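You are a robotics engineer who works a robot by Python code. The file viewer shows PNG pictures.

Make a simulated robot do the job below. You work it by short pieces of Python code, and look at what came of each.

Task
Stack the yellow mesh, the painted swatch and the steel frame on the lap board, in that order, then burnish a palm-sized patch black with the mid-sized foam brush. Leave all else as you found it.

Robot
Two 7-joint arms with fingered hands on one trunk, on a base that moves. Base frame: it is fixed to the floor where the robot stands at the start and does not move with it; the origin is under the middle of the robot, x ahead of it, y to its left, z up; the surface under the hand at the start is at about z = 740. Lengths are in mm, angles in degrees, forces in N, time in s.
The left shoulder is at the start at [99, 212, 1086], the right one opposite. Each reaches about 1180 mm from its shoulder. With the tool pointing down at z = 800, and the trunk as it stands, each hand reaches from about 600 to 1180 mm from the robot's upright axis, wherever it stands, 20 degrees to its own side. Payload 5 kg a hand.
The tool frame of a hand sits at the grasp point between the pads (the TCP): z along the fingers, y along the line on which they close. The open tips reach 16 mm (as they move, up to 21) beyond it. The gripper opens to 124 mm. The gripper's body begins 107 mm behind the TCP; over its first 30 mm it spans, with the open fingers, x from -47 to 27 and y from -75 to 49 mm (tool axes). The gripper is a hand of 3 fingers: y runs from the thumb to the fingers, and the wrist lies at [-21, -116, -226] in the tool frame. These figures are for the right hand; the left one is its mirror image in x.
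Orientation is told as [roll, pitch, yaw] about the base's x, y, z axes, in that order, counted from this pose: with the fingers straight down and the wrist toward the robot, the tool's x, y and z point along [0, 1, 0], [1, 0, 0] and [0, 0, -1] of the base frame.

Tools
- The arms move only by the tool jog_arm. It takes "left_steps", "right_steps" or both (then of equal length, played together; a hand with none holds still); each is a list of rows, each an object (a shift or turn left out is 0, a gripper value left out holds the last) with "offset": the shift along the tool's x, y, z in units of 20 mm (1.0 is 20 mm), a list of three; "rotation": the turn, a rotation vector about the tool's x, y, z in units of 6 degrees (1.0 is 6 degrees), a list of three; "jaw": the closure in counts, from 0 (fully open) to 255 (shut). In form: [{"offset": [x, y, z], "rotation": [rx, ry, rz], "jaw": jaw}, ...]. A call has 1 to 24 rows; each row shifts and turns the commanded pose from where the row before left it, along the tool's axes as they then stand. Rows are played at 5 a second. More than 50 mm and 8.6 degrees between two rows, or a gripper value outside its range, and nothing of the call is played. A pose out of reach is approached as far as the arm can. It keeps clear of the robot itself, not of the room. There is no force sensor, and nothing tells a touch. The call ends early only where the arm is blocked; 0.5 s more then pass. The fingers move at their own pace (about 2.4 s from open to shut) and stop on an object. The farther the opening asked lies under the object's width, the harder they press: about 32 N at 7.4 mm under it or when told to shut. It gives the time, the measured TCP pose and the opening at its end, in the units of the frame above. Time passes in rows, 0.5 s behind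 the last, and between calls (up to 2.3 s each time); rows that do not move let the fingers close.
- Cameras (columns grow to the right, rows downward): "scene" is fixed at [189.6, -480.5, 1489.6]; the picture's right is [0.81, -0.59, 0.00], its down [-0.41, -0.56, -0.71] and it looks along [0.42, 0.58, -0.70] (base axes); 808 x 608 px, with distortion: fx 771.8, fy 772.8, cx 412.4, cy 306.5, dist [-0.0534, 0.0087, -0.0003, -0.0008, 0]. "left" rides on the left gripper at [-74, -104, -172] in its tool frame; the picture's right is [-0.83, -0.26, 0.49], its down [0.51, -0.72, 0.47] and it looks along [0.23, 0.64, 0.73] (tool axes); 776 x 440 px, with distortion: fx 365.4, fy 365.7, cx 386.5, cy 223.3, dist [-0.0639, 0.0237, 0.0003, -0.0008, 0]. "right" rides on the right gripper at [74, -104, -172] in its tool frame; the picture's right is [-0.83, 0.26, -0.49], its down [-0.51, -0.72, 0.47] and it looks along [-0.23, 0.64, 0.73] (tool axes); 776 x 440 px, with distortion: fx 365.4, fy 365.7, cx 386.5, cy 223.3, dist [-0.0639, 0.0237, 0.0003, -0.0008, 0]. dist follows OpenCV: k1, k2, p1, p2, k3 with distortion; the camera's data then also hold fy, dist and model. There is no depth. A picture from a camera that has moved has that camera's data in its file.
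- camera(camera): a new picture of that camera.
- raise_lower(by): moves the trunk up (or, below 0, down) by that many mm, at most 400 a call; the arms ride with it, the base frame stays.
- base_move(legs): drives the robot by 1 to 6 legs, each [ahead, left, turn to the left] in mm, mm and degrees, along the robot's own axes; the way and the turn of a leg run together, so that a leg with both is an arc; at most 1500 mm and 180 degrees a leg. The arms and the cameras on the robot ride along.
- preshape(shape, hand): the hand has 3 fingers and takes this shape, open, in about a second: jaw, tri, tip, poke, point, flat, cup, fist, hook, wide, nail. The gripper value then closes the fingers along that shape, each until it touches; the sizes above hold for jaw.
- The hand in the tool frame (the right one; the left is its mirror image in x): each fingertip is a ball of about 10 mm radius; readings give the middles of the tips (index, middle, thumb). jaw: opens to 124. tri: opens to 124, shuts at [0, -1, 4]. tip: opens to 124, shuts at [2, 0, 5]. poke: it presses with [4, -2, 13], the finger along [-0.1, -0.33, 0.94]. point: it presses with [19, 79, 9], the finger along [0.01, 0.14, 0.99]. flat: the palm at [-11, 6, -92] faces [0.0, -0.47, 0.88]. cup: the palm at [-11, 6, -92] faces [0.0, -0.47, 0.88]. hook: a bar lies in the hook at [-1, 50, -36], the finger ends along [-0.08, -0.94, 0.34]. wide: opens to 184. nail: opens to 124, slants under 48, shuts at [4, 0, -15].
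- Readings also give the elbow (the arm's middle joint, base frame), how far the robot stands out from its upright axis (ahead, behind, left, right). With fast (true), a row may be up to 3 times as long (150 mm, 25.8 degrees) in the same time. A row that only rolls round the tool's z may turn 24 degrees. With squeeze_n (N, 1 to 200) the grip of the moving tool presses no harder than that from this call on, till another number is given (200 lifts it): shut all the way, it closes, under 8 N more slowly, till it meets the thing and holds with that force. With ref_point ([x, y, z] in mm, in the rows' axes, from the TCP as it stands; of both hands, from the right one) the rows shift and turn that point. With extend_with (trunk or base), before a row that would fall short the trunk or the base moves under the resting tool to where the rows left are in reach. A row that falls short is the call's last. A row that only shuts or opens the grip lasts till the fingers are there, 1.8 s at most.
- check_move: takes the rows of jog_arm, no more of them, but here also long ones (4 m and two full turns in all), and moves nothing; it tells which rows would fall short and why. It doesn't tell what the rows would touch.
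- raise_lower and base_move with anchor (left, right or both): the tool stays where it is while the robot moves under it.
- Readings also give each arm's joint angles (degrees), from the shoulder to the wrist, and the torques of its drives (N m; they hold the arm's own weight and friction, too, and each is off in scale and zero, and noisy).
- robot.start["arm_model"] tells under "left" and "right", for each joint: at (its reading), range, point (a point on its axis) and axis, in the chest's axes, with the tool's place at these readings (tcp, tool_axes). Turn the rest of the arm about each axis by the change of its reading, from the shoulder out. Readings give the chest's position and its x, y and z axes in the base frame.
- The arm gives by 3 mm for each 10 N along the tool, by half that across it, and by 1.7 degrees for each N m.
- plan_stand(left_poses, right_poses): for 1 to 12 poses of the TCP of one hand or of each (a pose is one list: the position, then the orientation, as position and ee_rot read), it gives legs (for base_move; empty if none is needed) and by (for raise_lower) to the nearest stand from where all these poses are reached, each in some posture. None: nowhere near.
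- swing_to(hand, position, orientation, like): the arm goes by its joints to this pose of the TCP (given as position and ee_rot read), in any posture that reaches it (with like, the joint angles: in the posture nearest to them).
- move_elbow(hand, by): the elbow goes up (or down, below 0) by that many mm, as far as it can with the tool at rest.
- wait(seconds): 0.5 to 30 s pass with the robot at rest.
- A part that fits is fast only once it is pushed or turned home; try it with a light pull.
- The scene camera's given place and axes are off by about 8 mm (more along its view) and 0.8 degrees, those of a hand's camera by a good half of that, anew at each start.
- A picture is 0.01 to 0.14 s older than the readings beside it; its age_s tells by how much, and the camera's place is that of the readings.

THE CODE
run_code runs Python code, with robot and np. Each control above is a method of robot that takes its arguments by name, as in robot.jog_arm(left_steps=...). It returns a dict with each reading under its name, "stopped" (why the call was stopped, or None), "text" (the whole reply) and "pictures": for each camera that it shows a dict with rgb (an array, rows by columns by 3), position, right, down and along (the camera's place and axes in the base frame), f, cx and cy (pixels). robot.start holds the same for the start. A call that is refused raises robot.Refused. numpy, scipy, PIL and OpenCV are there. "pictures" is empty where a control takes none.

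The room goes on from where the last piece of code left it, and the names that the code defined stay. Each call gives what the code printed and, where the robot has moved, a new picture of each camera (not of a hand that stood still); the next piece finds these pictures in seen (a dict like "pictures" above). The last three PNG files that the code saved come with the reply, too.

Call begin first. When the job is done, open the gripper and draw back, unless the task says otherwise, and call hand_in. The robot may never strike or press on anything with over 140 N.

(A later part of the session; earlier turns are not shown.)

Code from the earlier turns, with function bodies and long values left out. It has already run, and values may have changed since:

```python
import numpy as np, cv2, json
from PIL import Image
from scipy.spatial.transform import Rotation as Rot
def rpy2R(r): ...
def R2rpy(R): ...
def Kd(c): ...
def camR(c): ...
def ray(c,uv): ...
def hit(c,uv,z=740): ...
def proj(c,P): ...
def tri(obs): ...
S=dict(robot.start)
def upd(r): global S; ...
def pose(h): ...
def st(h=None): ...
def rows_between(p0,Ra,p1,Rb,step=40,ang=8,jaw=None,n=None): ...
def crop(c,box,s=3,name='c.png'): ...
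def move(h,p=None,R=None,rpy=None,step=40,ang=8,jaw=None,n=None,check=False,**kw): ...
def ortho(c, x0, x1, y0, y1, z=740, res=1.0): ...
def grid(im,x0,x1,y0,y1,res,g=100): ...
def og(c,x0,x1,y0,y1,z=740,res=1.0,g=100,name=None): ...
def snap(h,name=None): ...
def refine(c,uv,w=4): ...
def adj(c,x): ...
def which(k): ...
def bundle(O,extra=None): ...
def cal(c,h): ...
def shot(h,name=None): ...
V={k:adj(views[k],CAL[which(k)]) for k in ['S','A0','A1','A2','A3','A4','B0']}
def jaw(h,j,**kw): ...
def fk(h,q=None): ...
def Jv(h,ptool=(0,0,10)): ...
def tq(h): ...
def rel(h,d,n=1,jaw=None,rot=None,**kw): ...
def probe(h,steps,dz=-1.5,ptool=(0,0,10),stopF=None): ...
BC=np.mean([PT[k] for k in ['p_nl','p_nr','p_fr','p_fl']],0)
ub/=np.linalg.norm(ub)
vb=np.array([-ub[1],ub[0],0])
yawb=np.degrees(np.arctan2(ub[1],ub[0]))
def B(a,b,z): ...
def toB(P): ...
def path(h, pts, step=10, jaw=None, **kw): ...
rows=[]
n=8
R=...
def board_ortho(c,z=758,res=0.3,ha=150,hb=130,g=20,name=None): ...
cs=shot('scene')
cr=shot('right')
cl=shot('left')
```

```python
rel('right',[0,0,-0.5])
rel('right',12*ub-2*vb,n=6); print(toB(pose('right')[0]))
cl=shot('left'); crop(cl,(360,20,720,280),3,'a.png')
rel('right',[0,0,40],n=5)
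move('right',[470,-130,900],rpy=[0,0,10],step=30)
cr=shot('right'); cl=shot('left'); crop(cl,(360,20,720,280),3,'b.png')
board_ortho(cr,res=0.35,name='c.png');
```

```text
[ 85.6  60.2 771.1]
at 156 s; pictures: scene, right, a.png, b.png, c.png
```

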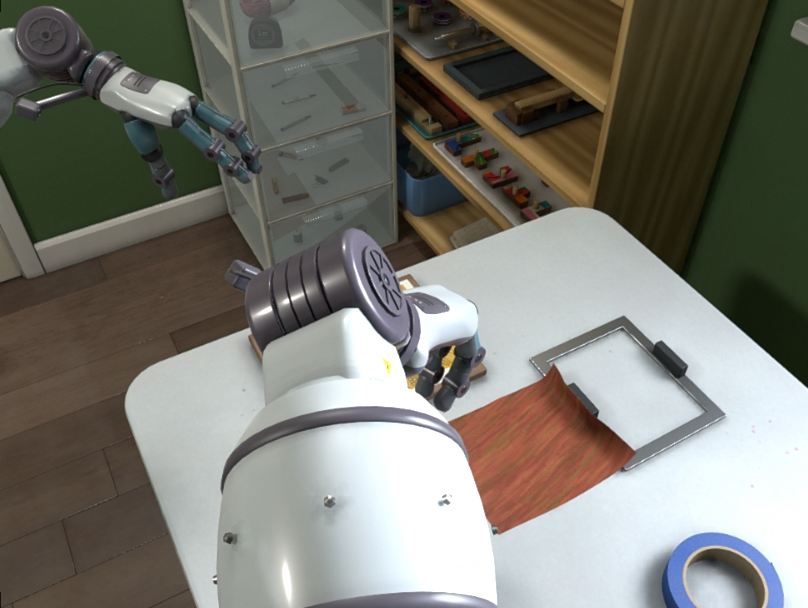

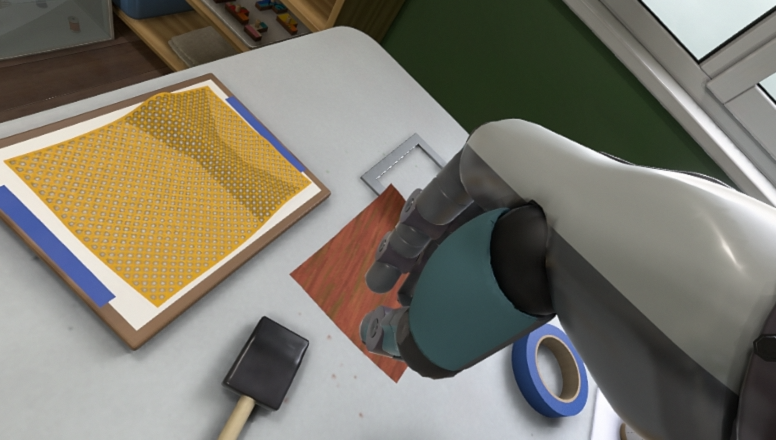

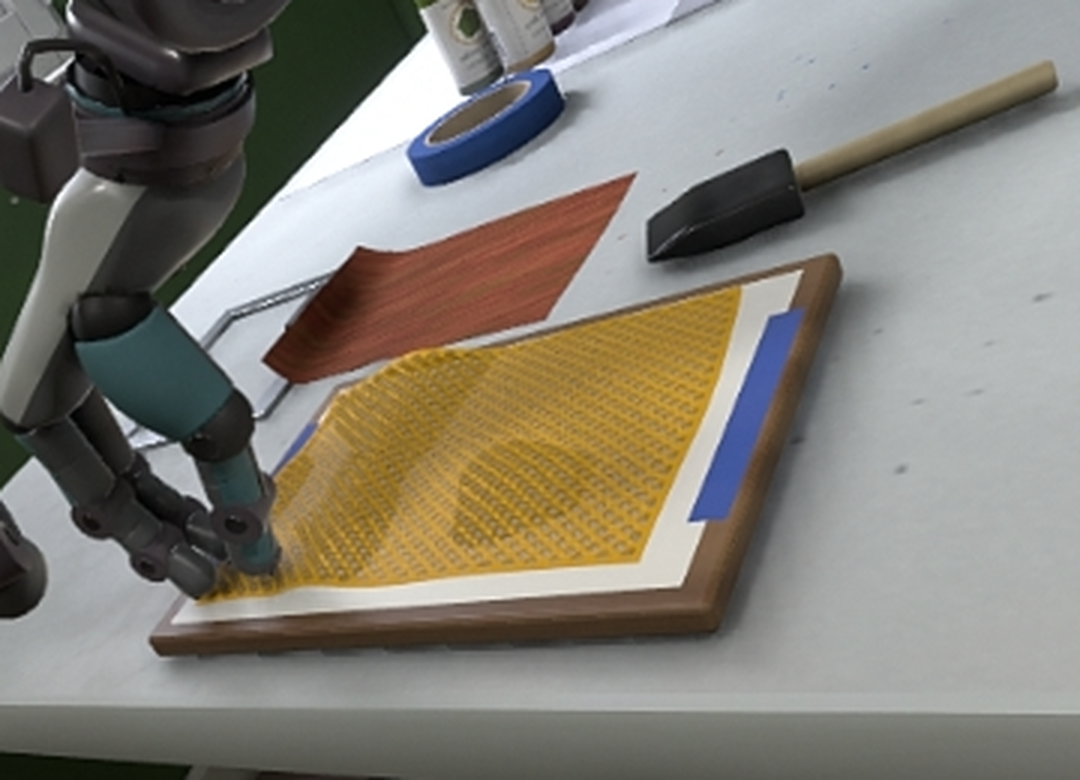

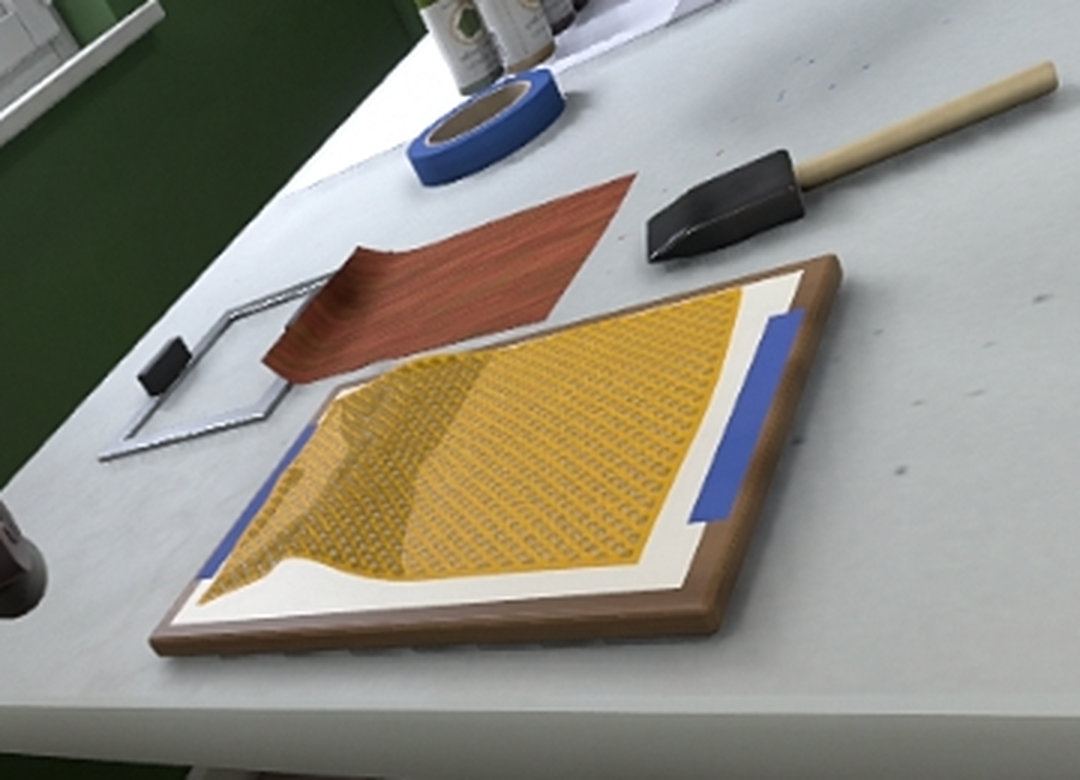

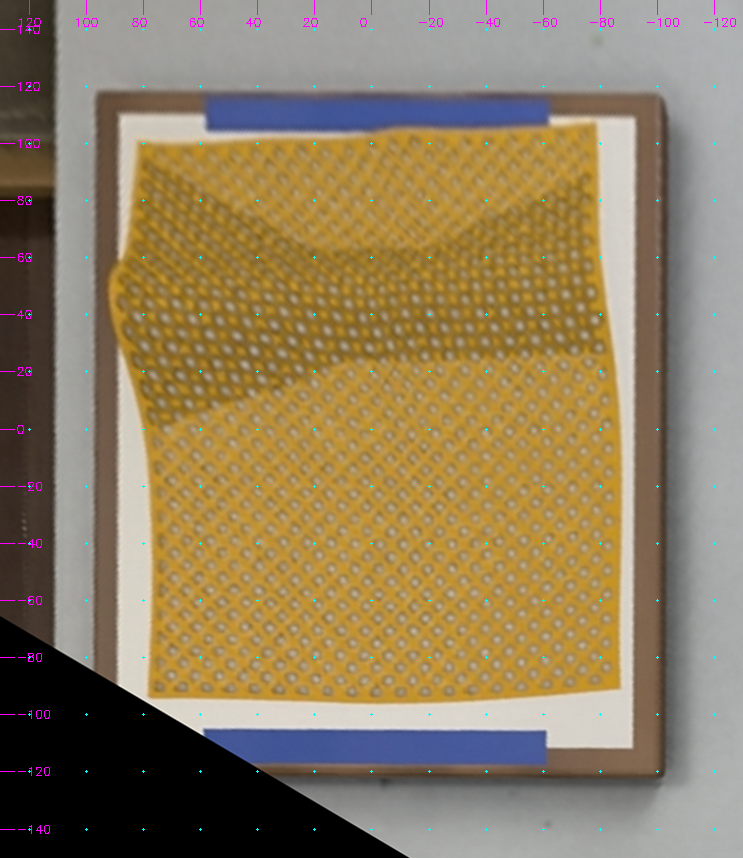

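```python
for nm,p,rpy in [('C1',[700,-250,880],[0,0,0]),('C2',[690,-290,850],[0,-10,45])]:
    t=move('right',p,rpy=rpy,check=True)
    if not t.startswith('every'): print(nm,t); continue
    move('right',p,rpy=rpy,jaw=100); shot('right',nm); st('right')
    crop(V[nm],(0,60,480,440),3,nm+'.png')
```

```text
right [697.9, -251.4, 880.4] [-0.2, 0.4, 0.3] w 74.3 jaw q [123.0, 29.9, -80.3, 58.6, 65.2, -63.4, 31.1] elb [177.0, -447.6, 1070.2]
right [694.2, -289.2, 849.1] [-0.6, -10.4, 44.8] w 74.3 jaw q [113.4, 32.9, -64.2, 49.1, 97.1, -57.2, -39.4] elb [158.5, -471.2, 1009.0]
at 160 s; pictures: scene, right, C1.png, C2.png
```

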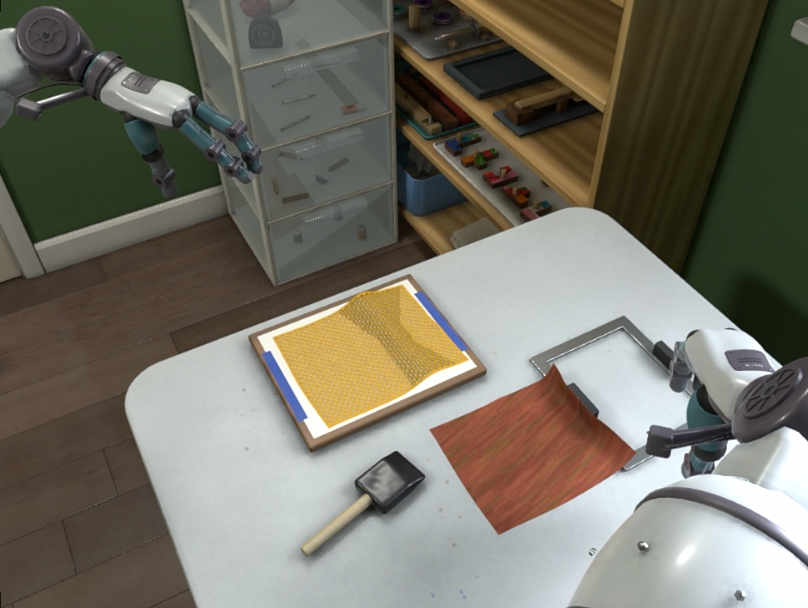

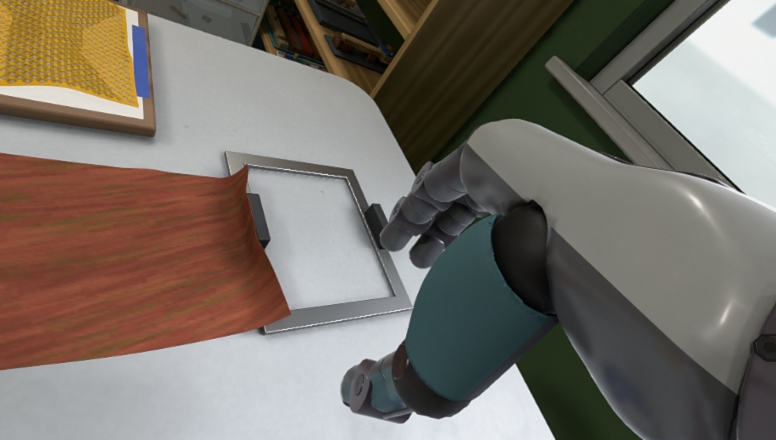

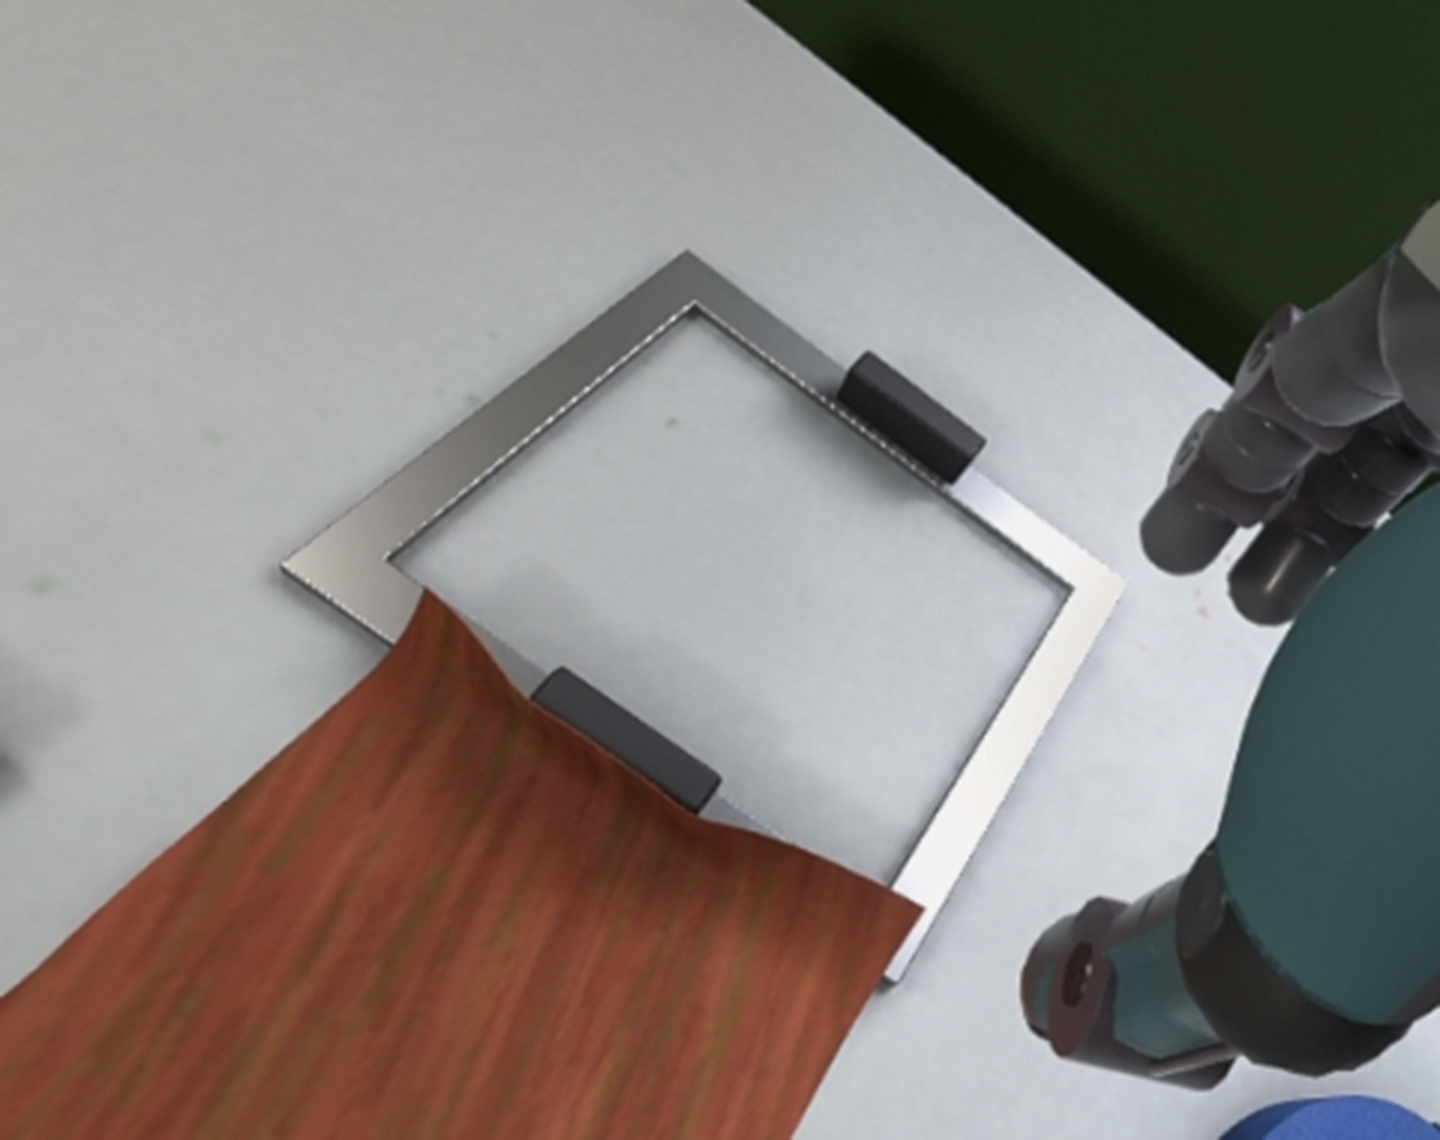

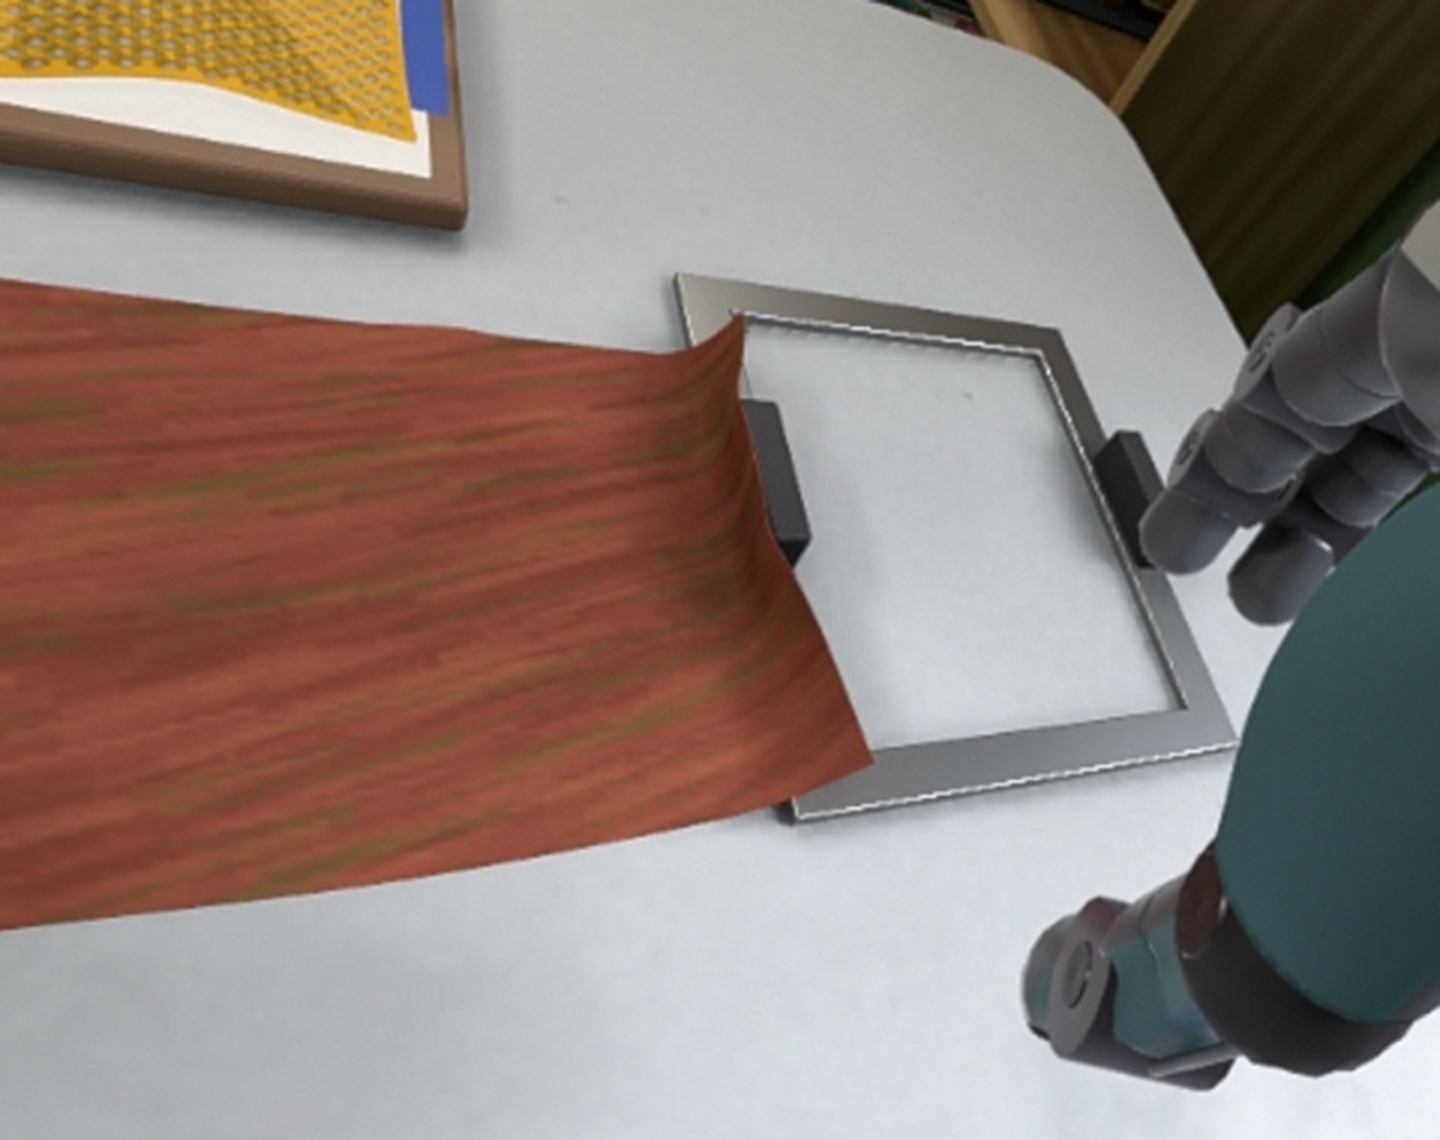

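```python
def cp(X,Y,o=(0,60),s=3): return ((X+.5)/s-.5+o[0],(Y+.5)/s-.5+o[1])
FP={}
for n,a,b in [('h1_fl',(563,667),(776,402)),('h1_fr',(720,778),(809,537)),('h1_nr',(698,812),(778,542)),('h1_nl',(531,697),(742,400)),
  ('h2_fl',(868,352),(1139,432)),('h2_nl',(851,367),(1115,432)),
  ('o_nl',(281,567),(677,273)),('o_fl',(688,250),(1058,330)),('o_fr',(1127,582),(1236,744)),('o_nr',(892,979),(797,814)),
  ('i_nl',(386,557),(733,311)),('i_fl',(695,301),(1041,354)),('i_fr',(1073,588),(1187,708)),
  ('sw_fl',(426,588),(744,313)),('sw_fr',(925,908),(874,763))]:
    P,e=tri([(V['C1'],cp(*a)),(V['C2'],cp(*b))]); FP[n]=P; print(n,P,e)
print(hit(V['C1'],[cp(868,352),cp(986,440),cp(972,457),cp(851,367)],FP['h1_fl'][2]))
```

```text
h1_fl [ 694.  -139.6  766.9] [array([-0.2,  0.2]), array([0.2, 0. ])]
h1_fr [ 687.4 -186.9  766.1] [array([-0.2,  0.2]), array([0.3, 0. ])]
h1_nr [ 678.2 -186.7  765.2] [array([ 0.3, -0.2]), array([-0.3, -0. ])]
h1_nl [ 684.3 -137.6  765.8] [array([-0.,  0.]), array([ 0.1, -0. ])]
h2_fl [ 832.3 -158.2  766.9] [array([ 0.2, -0.1]), array([-0.2, -0. ])]
h2_nl [ 824.  -155.9  764.6] [array([-0.5,  0.4]), array([ 0.6, -0. ])]
o_nl [690.5 -67.9 747.2] [array([ 0.1, -0.1]), array([-0.1, -0. ])]
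o_fl [844.9 -88.2 746.8] [array([-0.2,  0.1]), array([ 0.2, -0. ])]
o_fr [ 820.  -276.7  745.8] [array([-0.6,  0.4]), array([ 0.8, -0.1])]
o_nr [ 666.5 -254.6  744.4] [array([-0.1,  0.2]), array([0.2, 0. ])]
i_nl [704.5 -84.8 747.6] [array([-0.2,  0.1]), array([0.2, 0. ])]
i_fl [ 829.1 -100.8  745.8] [array([ 0.1, -0.1]), array([-0.1, -0. ])]
i_fr [ 806.5 -259.3  745.8] [array([-0.1,  0.1]), array([ 0.2, -0. ])]
sw_fl [ 696.6 -102.   764.9] [array([ 0.3, -0.2]), array([-0.2, -0.1])]
sw_fr [ 683.3 -251.9  759.1] [array([ 0.1, -0. ]), array([-0., -0.])]
[[ 832.1 -158.1  766.9]
 [ 826.3 -206.2  766.9]
 [ 817.1 -204.8  766.9]
 [ 823.  -156.3  766.9]]
at 160 s; pictures: none, as the robot has not moved
```

```python
yaws=-8.5; us=np.array([np.cos(np.radians(yaws)),np.sin(np.radians(yaws)),0]); vs=np.array([-us[1],us[0],0])
move('right',[600,-185,830],rpy=[0,0,yaws],jaw=100,step=25)
move('right',[600,-175,775],rpy=[0,-0.5,yaws],step=15)
move('right',[600,-175,762],rpy=[0,-0.5,yaws],step=5); st('right')
probe('right',10,dz=-1,stopF=3)
```

```text
right [599.1, -176.7, 762.2] [0.0, -0.7, -8.4] w 74.3 jaw q [114.4, 34.3, -83.6, 82.4, 47.4, -68.7, 62.7] elb [158.7, -480.4, 1004.5]
cmd 761.2 [600.4, -176.0, 761.6] [0.0, -0.7, -8.4] Fz -1.1 [ 0.59  0.78 -0.34 -0.83  0.01  0.35  0.28] tipz [5.0, 5.1, 4.2] 74.3
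cmd 760.2 [600.4, -174.0, 759.9] [0.0, -0.6, -8.4] Fz -0.5 [ 0.28  1.04 -0.39 -0.99 -0.11  0.08  0.12] tipz [5.0, 5.1, 4.2] 74.3
cmd 759.2 [600.1, -174.0, 758.1] [0.0, -0.7, -8.4] Fz -0.8 [ 0.31  0.8  -0.26 -0.7  -0.06  0.25  0.13] tipz [5.0, 5.1, 4.2] 74.3
cmd 758.2 [599.8, -175.9, 756.9] [0.0, -0.7, -8.4] Fz 0.3 [-0.13  0.83 -0.18  0.09  0.06 -0.12  0.27] tipz [5.0, 5.1, 4.2] 74.3
cmd 757.2 [599.9, -175.9, 756.8] [0.0, -0.7, -8.4] Fz -0.6 [ 0.49  0.44 -0.3  -0.94 -0.04  0.1   0.26] tipz [5.0, 5.1, 4.2] 74.3
cmd 756.2 [600.0, -175.5, 755.6] [0.0, -0.7, -8.4] Fz -0.5 [-0.52  0.6   0.46 -1.47 -0.11  0.09  0.15] tipz [5.0, 5.1, 4.2] 74.3
cmd 755.2 [600.0, -175.5, 755.5] [0.0, -0.6, -8.4] Fz 1.7 [-1.92  0.75 -0.69 -1.17  0.17  0.04 -0.05] tipz [5.0, 5.1, 4.2] 74.3
cmd 754.2 [599.8, -175.4, 755.3] [-0.1, -0.5, -8.5] Fz 3.3 [-1.9   0.89 -2.46  0.21  0.39 -0.14 -0.02] tipz [5.0, 5.1, 4.2] 74.6
at 168 s; pictures: scene, right
```

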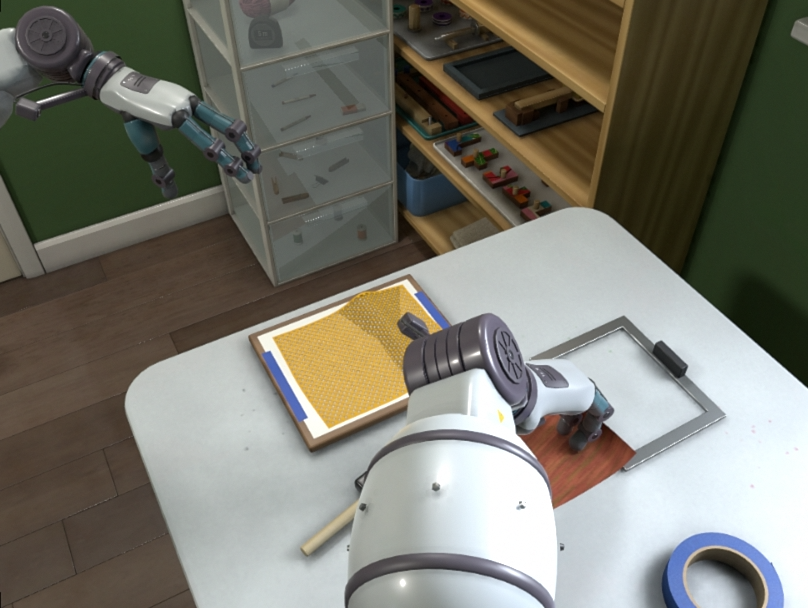

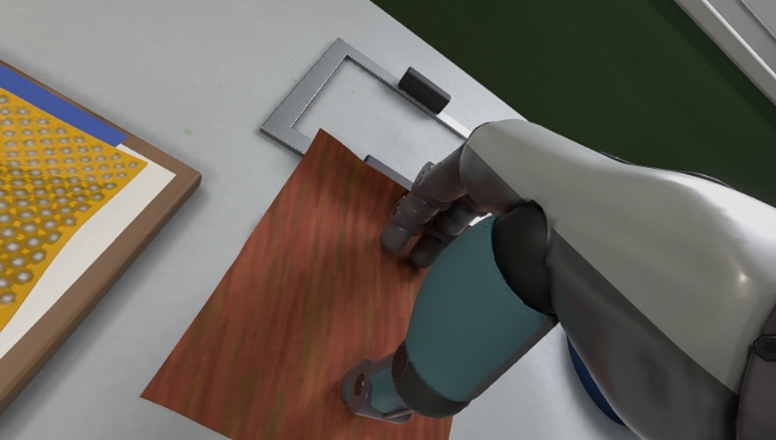

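```python
rel('right',[0,0,-0.5])
rel('right',-42*vs,n=14); st('right')
c=shot('right'); crop(c,(0,0,776,440),1,'a.png')
rel('right',[0,0,40],n=4)
move('right',[700,-290,880],rpy=[0,0,0]); shot('right','C3')
move('right',[690,-330,860],rpy=[0,-10,45]); shot('right','C4')
crop(V['C3'],(0,60,480,440),3,'b.png');crop(V['C4'],(0,60,480,440),3,'c.png')
```

```text
right [593.5, -215.2, 756.0] [-0.1, -0.4, -8.6] w 75.1 jaw q [114.3, 37.9, -84.3, 83.5, 48.7, -66.7, 61.2] elb [140.5, -503.4, 1008.6]
at 176 s; pictures: scene, right, a.png, b.png, c.png
```

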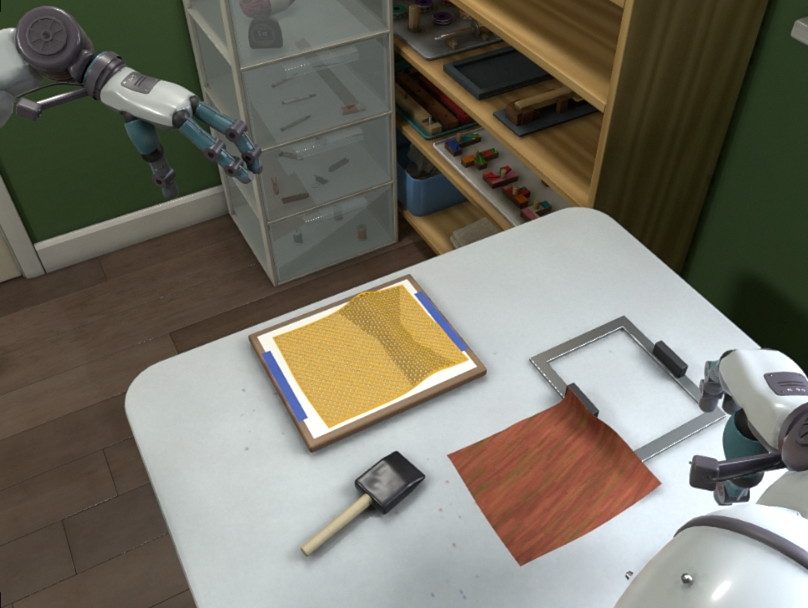

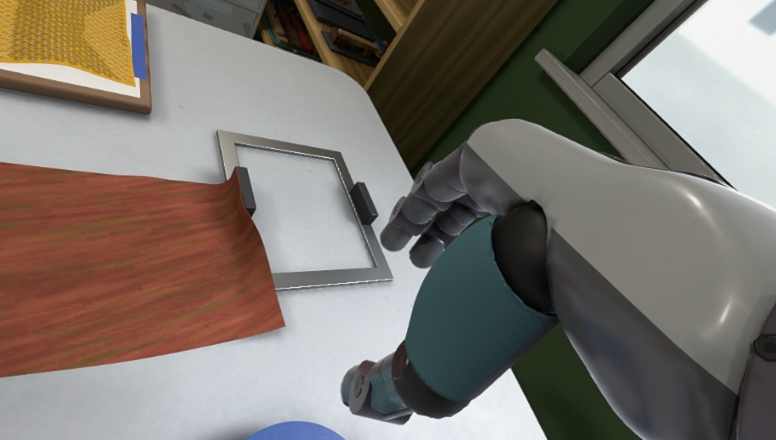

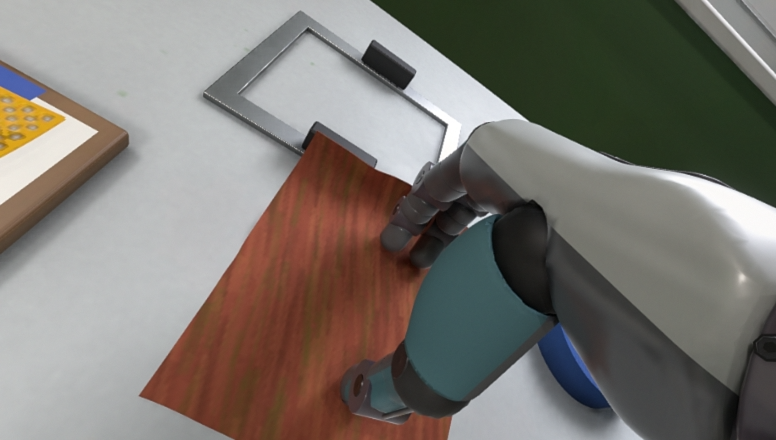

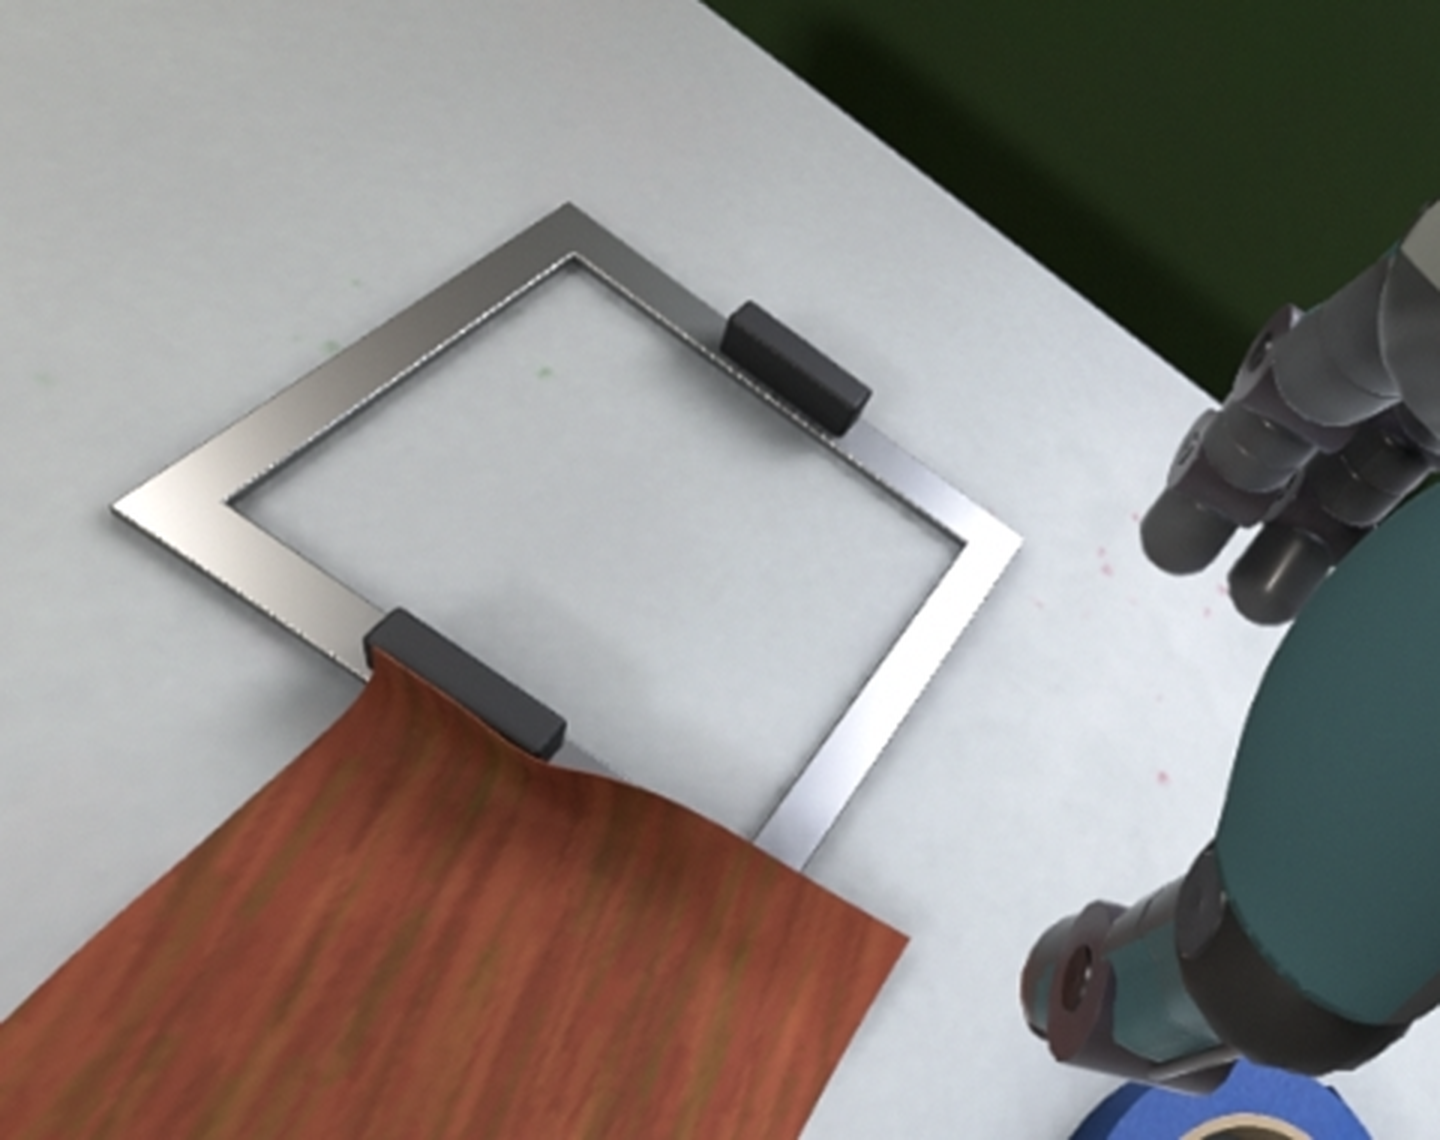

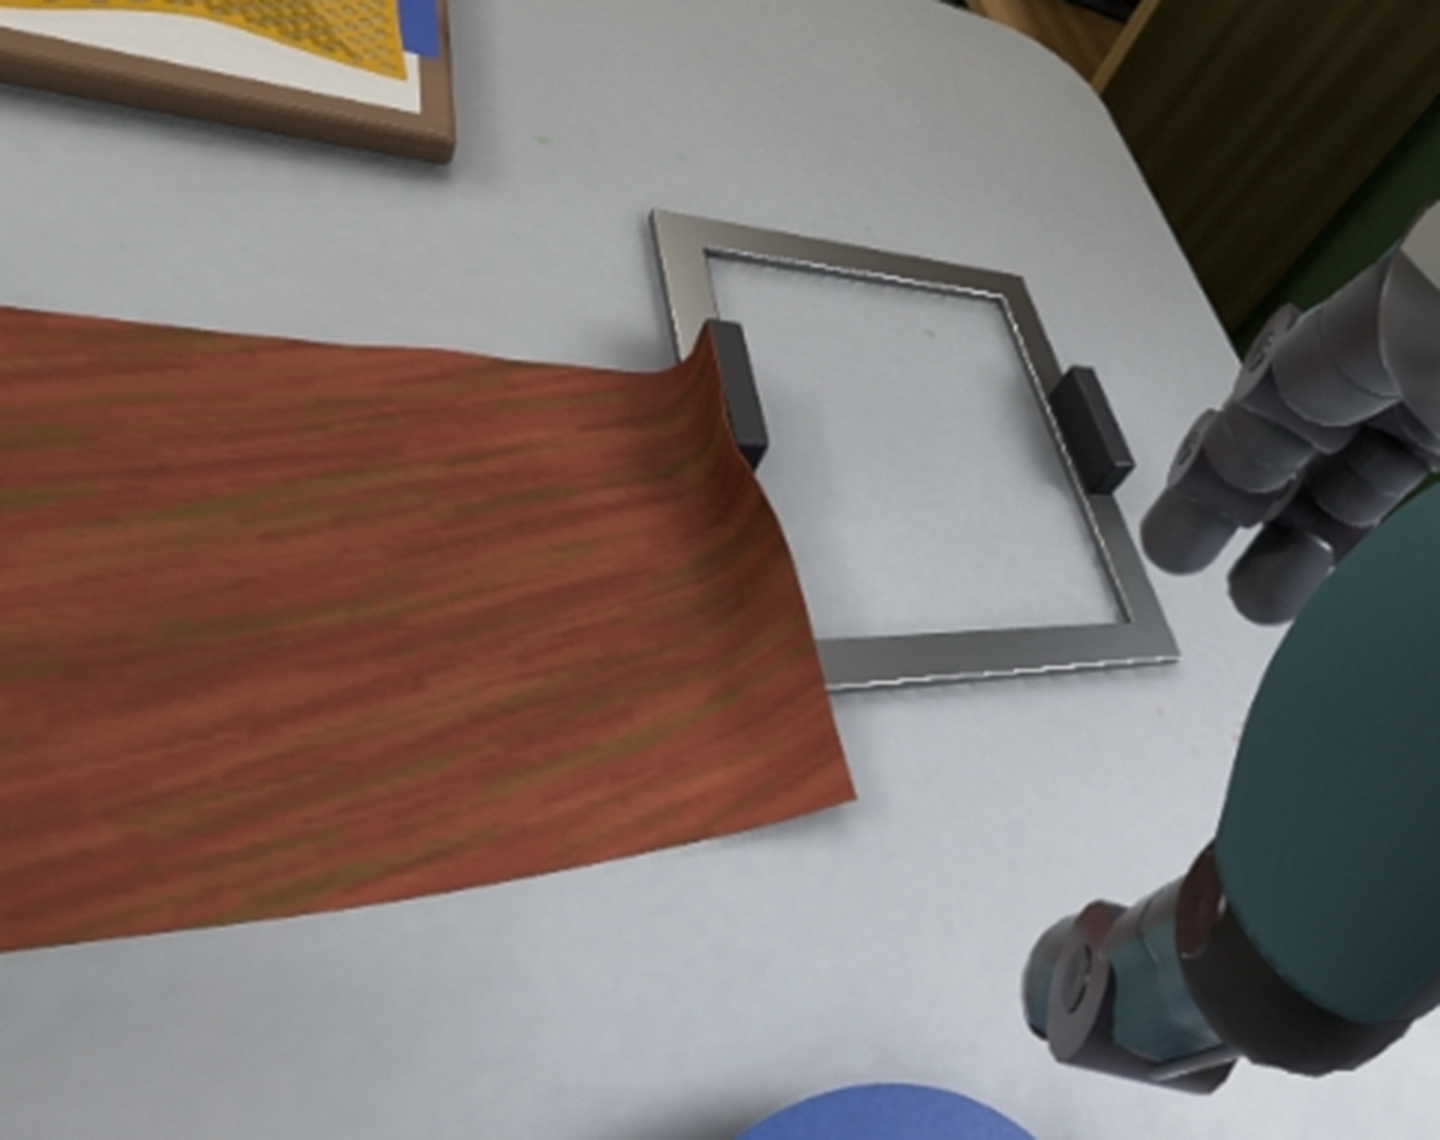

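```python
def curve_tri(c1,pts1,c2,pts2):
    p2=np.array(pts2,float); t=np.linspace(0,len(p2)-1,300)
    q=np.c_[np.interp(t,range(len(p2)),p2[:,0]),np.interp(t,range(len(p2)),p2[:,1])]
    r2=ray(c2,q); o1=np.array(c1['position']); o2=np.array(c2['position']); out=[]
    for p in pts1:
        r1=ray(c1,p)[0]; n=np.cross(r1,r2); d=np.abs(n@(o2-o1))/np.linalg.norm(n,axis=1)
        i=np.argmin(d); P,e=tri([(c1,p),(c2,q[i])]); out.append(P)
    return np.array(out)
e1=[cp(*p) for p in [(379,649),(460,705),(540,761),(600,774),(660,795),(750,842),(830,890),(910,938)]]
e2=[cp(*p) for p in [(710,322),(722,390),(736,446),(760,485),(786,543),(802,595),(815,640),(828,690),(857,798)]]
print(curve_tri(V['C3'],e1,V['C4'],e2))
print(tri([(V['C3'],cp(567,722)),(V['C4'],cp(768,442))]),tri([(V['C3'],cp(910,938)),(V['C4'],cp(857,798))]),tri([(V['C3'],cp(379,649)),(V['C4'],cp(710,322))]))
print(hit(shot('scene'),[(447.5,455),(521,565)],743))
print(hit(V['C3'],[cp(803,873),cp(752,840)],746.3))
```

```text
[[ 684.5 -139.1  764. ]
 [ 682.2 -161.4  760.6]
 [ 677.3 -185.2  765.1]
 [ 682.  -198.6  760.8]
 [ 685.  -213.9  757. ]
 [ 685.6 -240.4  752.1]
 [ 684.7 -266.2  747.6]
 [ 682.3 -292.5  746.6]]
(array([ 688.9, -184.8,  762.9]), [array([-0.4,  0.3]), array([0.4, 0. ])]) (array([ 682.3, -292.5,  746.6]), [array([-0.1,  0.2]), array([0.3, 0. ])]) (array([ 683.7, -139.6,  766.2]), [array([-0.2,  0.1]), array([0.2, 0. ])])
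[[ 520.4 -113.6  743. ]
 [ 496.8 -264.2  743. ]]
[[ 686.  -257.6  746.3]
 [ 688.  -241.   746.3]]
at 176 s; pictures: none, as the robot has not moved
```

```python
move('right',[680,-230,860],rpy=[0,-7,yaws])
upd(robot.preshape(shape='tip',hand='right'))
jaw('right',192); robot.wait(seconds=0.5); upd(robot.wait(seconds=0.5))
def tips(h):
    p,R=pose(h); return np.array([p+R@np.array(t) for t in S[h+'_fingertips']])
print(S['right_width'],S['right_fingertips'])
move('right',[682,-207,800],rpy=[0,-7,yaws],step=15)
move('right',[682,-207,778],rpy=[0,-7,yaws],step=6)
print(tips('right'))
c=shot('right'); crop(c,(220,140,520,400),4,'a.png')
cl=shot('left'); crop(cl,(380,60,540,190),6,'b.png')
```

```text
26.7 [[1.3, 25.3, 5.6], [-12.4, -4.1, -57.2], [-0.2, -25.9, 4.2]]
[[ 706.9 -209.5  776. ]
 [ 668.5 -217.5  834.8]
 [ 656.2 -203.3  771.2]]
at 184 s; pictures: scene, right, a.png, b.png
```

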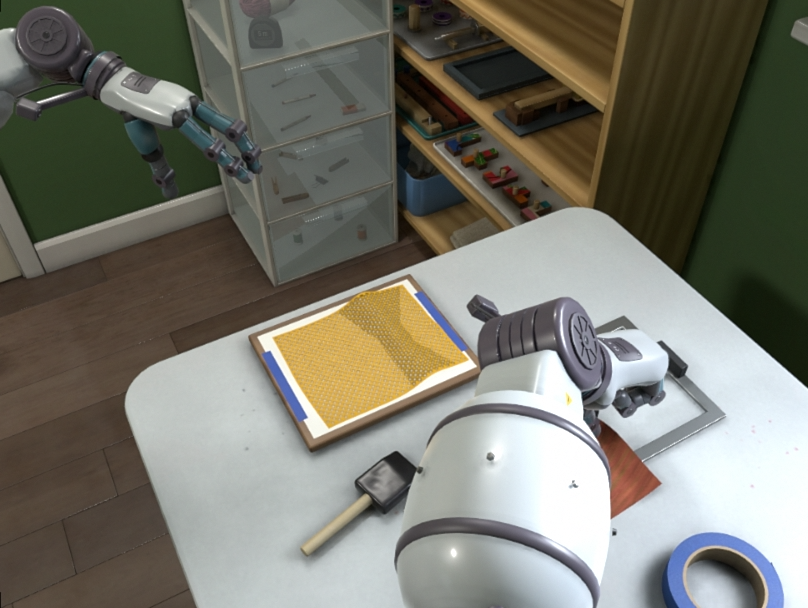

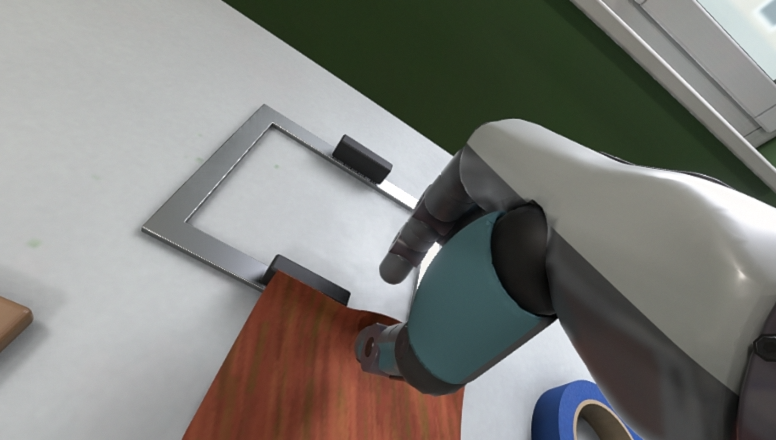

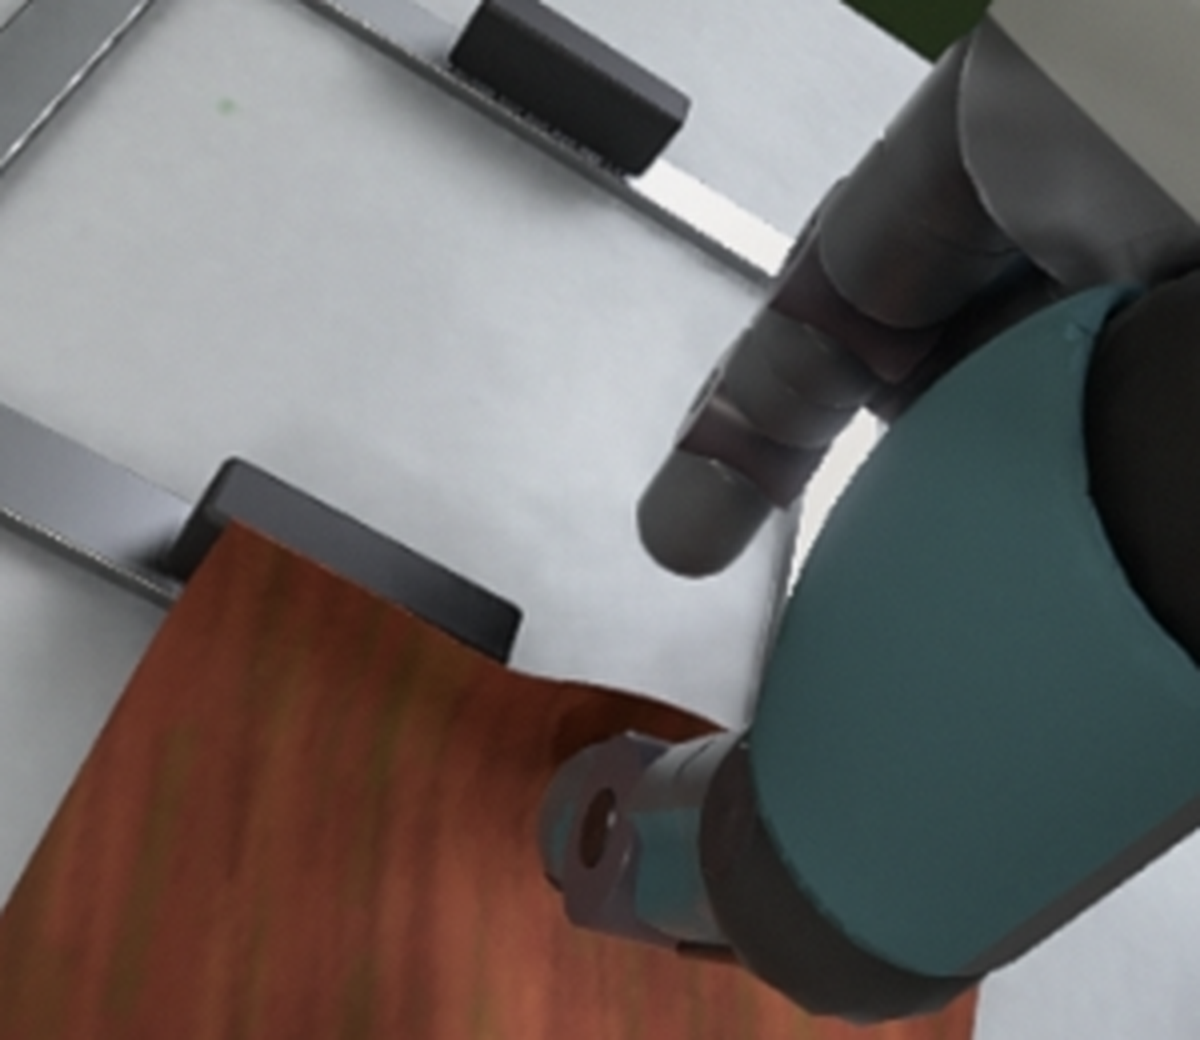

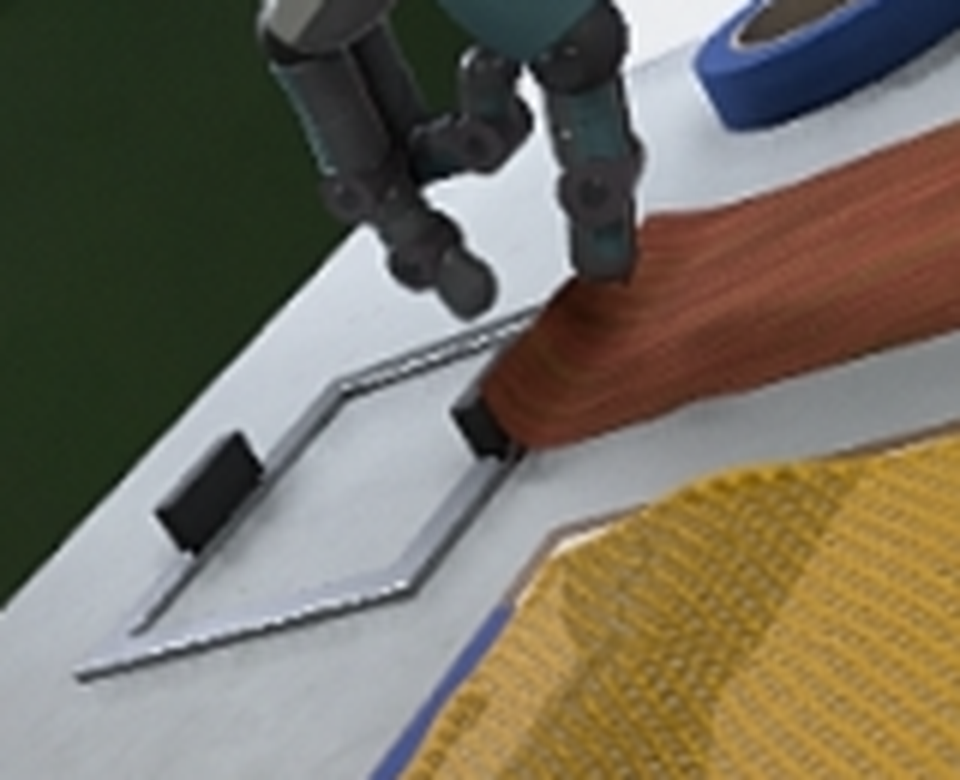

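```python
rel('right',[1,0,-19],n=6); print(tips('right'),S['right_position'])
c=shot('right'); crop(c,(220,140,520,400),4,'a.png')
cl=shot('left'); crop(cl,(380,60,540,190),6,'b.png')
```

```text
[[ 708.7 -208.8  757.3]
 [ 670.3 -216.8  816.1]
 [ 658.  -202.6  752.5]] [683.0, -206.2, 759.8]
at 186 s; pictures: scene, right, a.png, b.png
```

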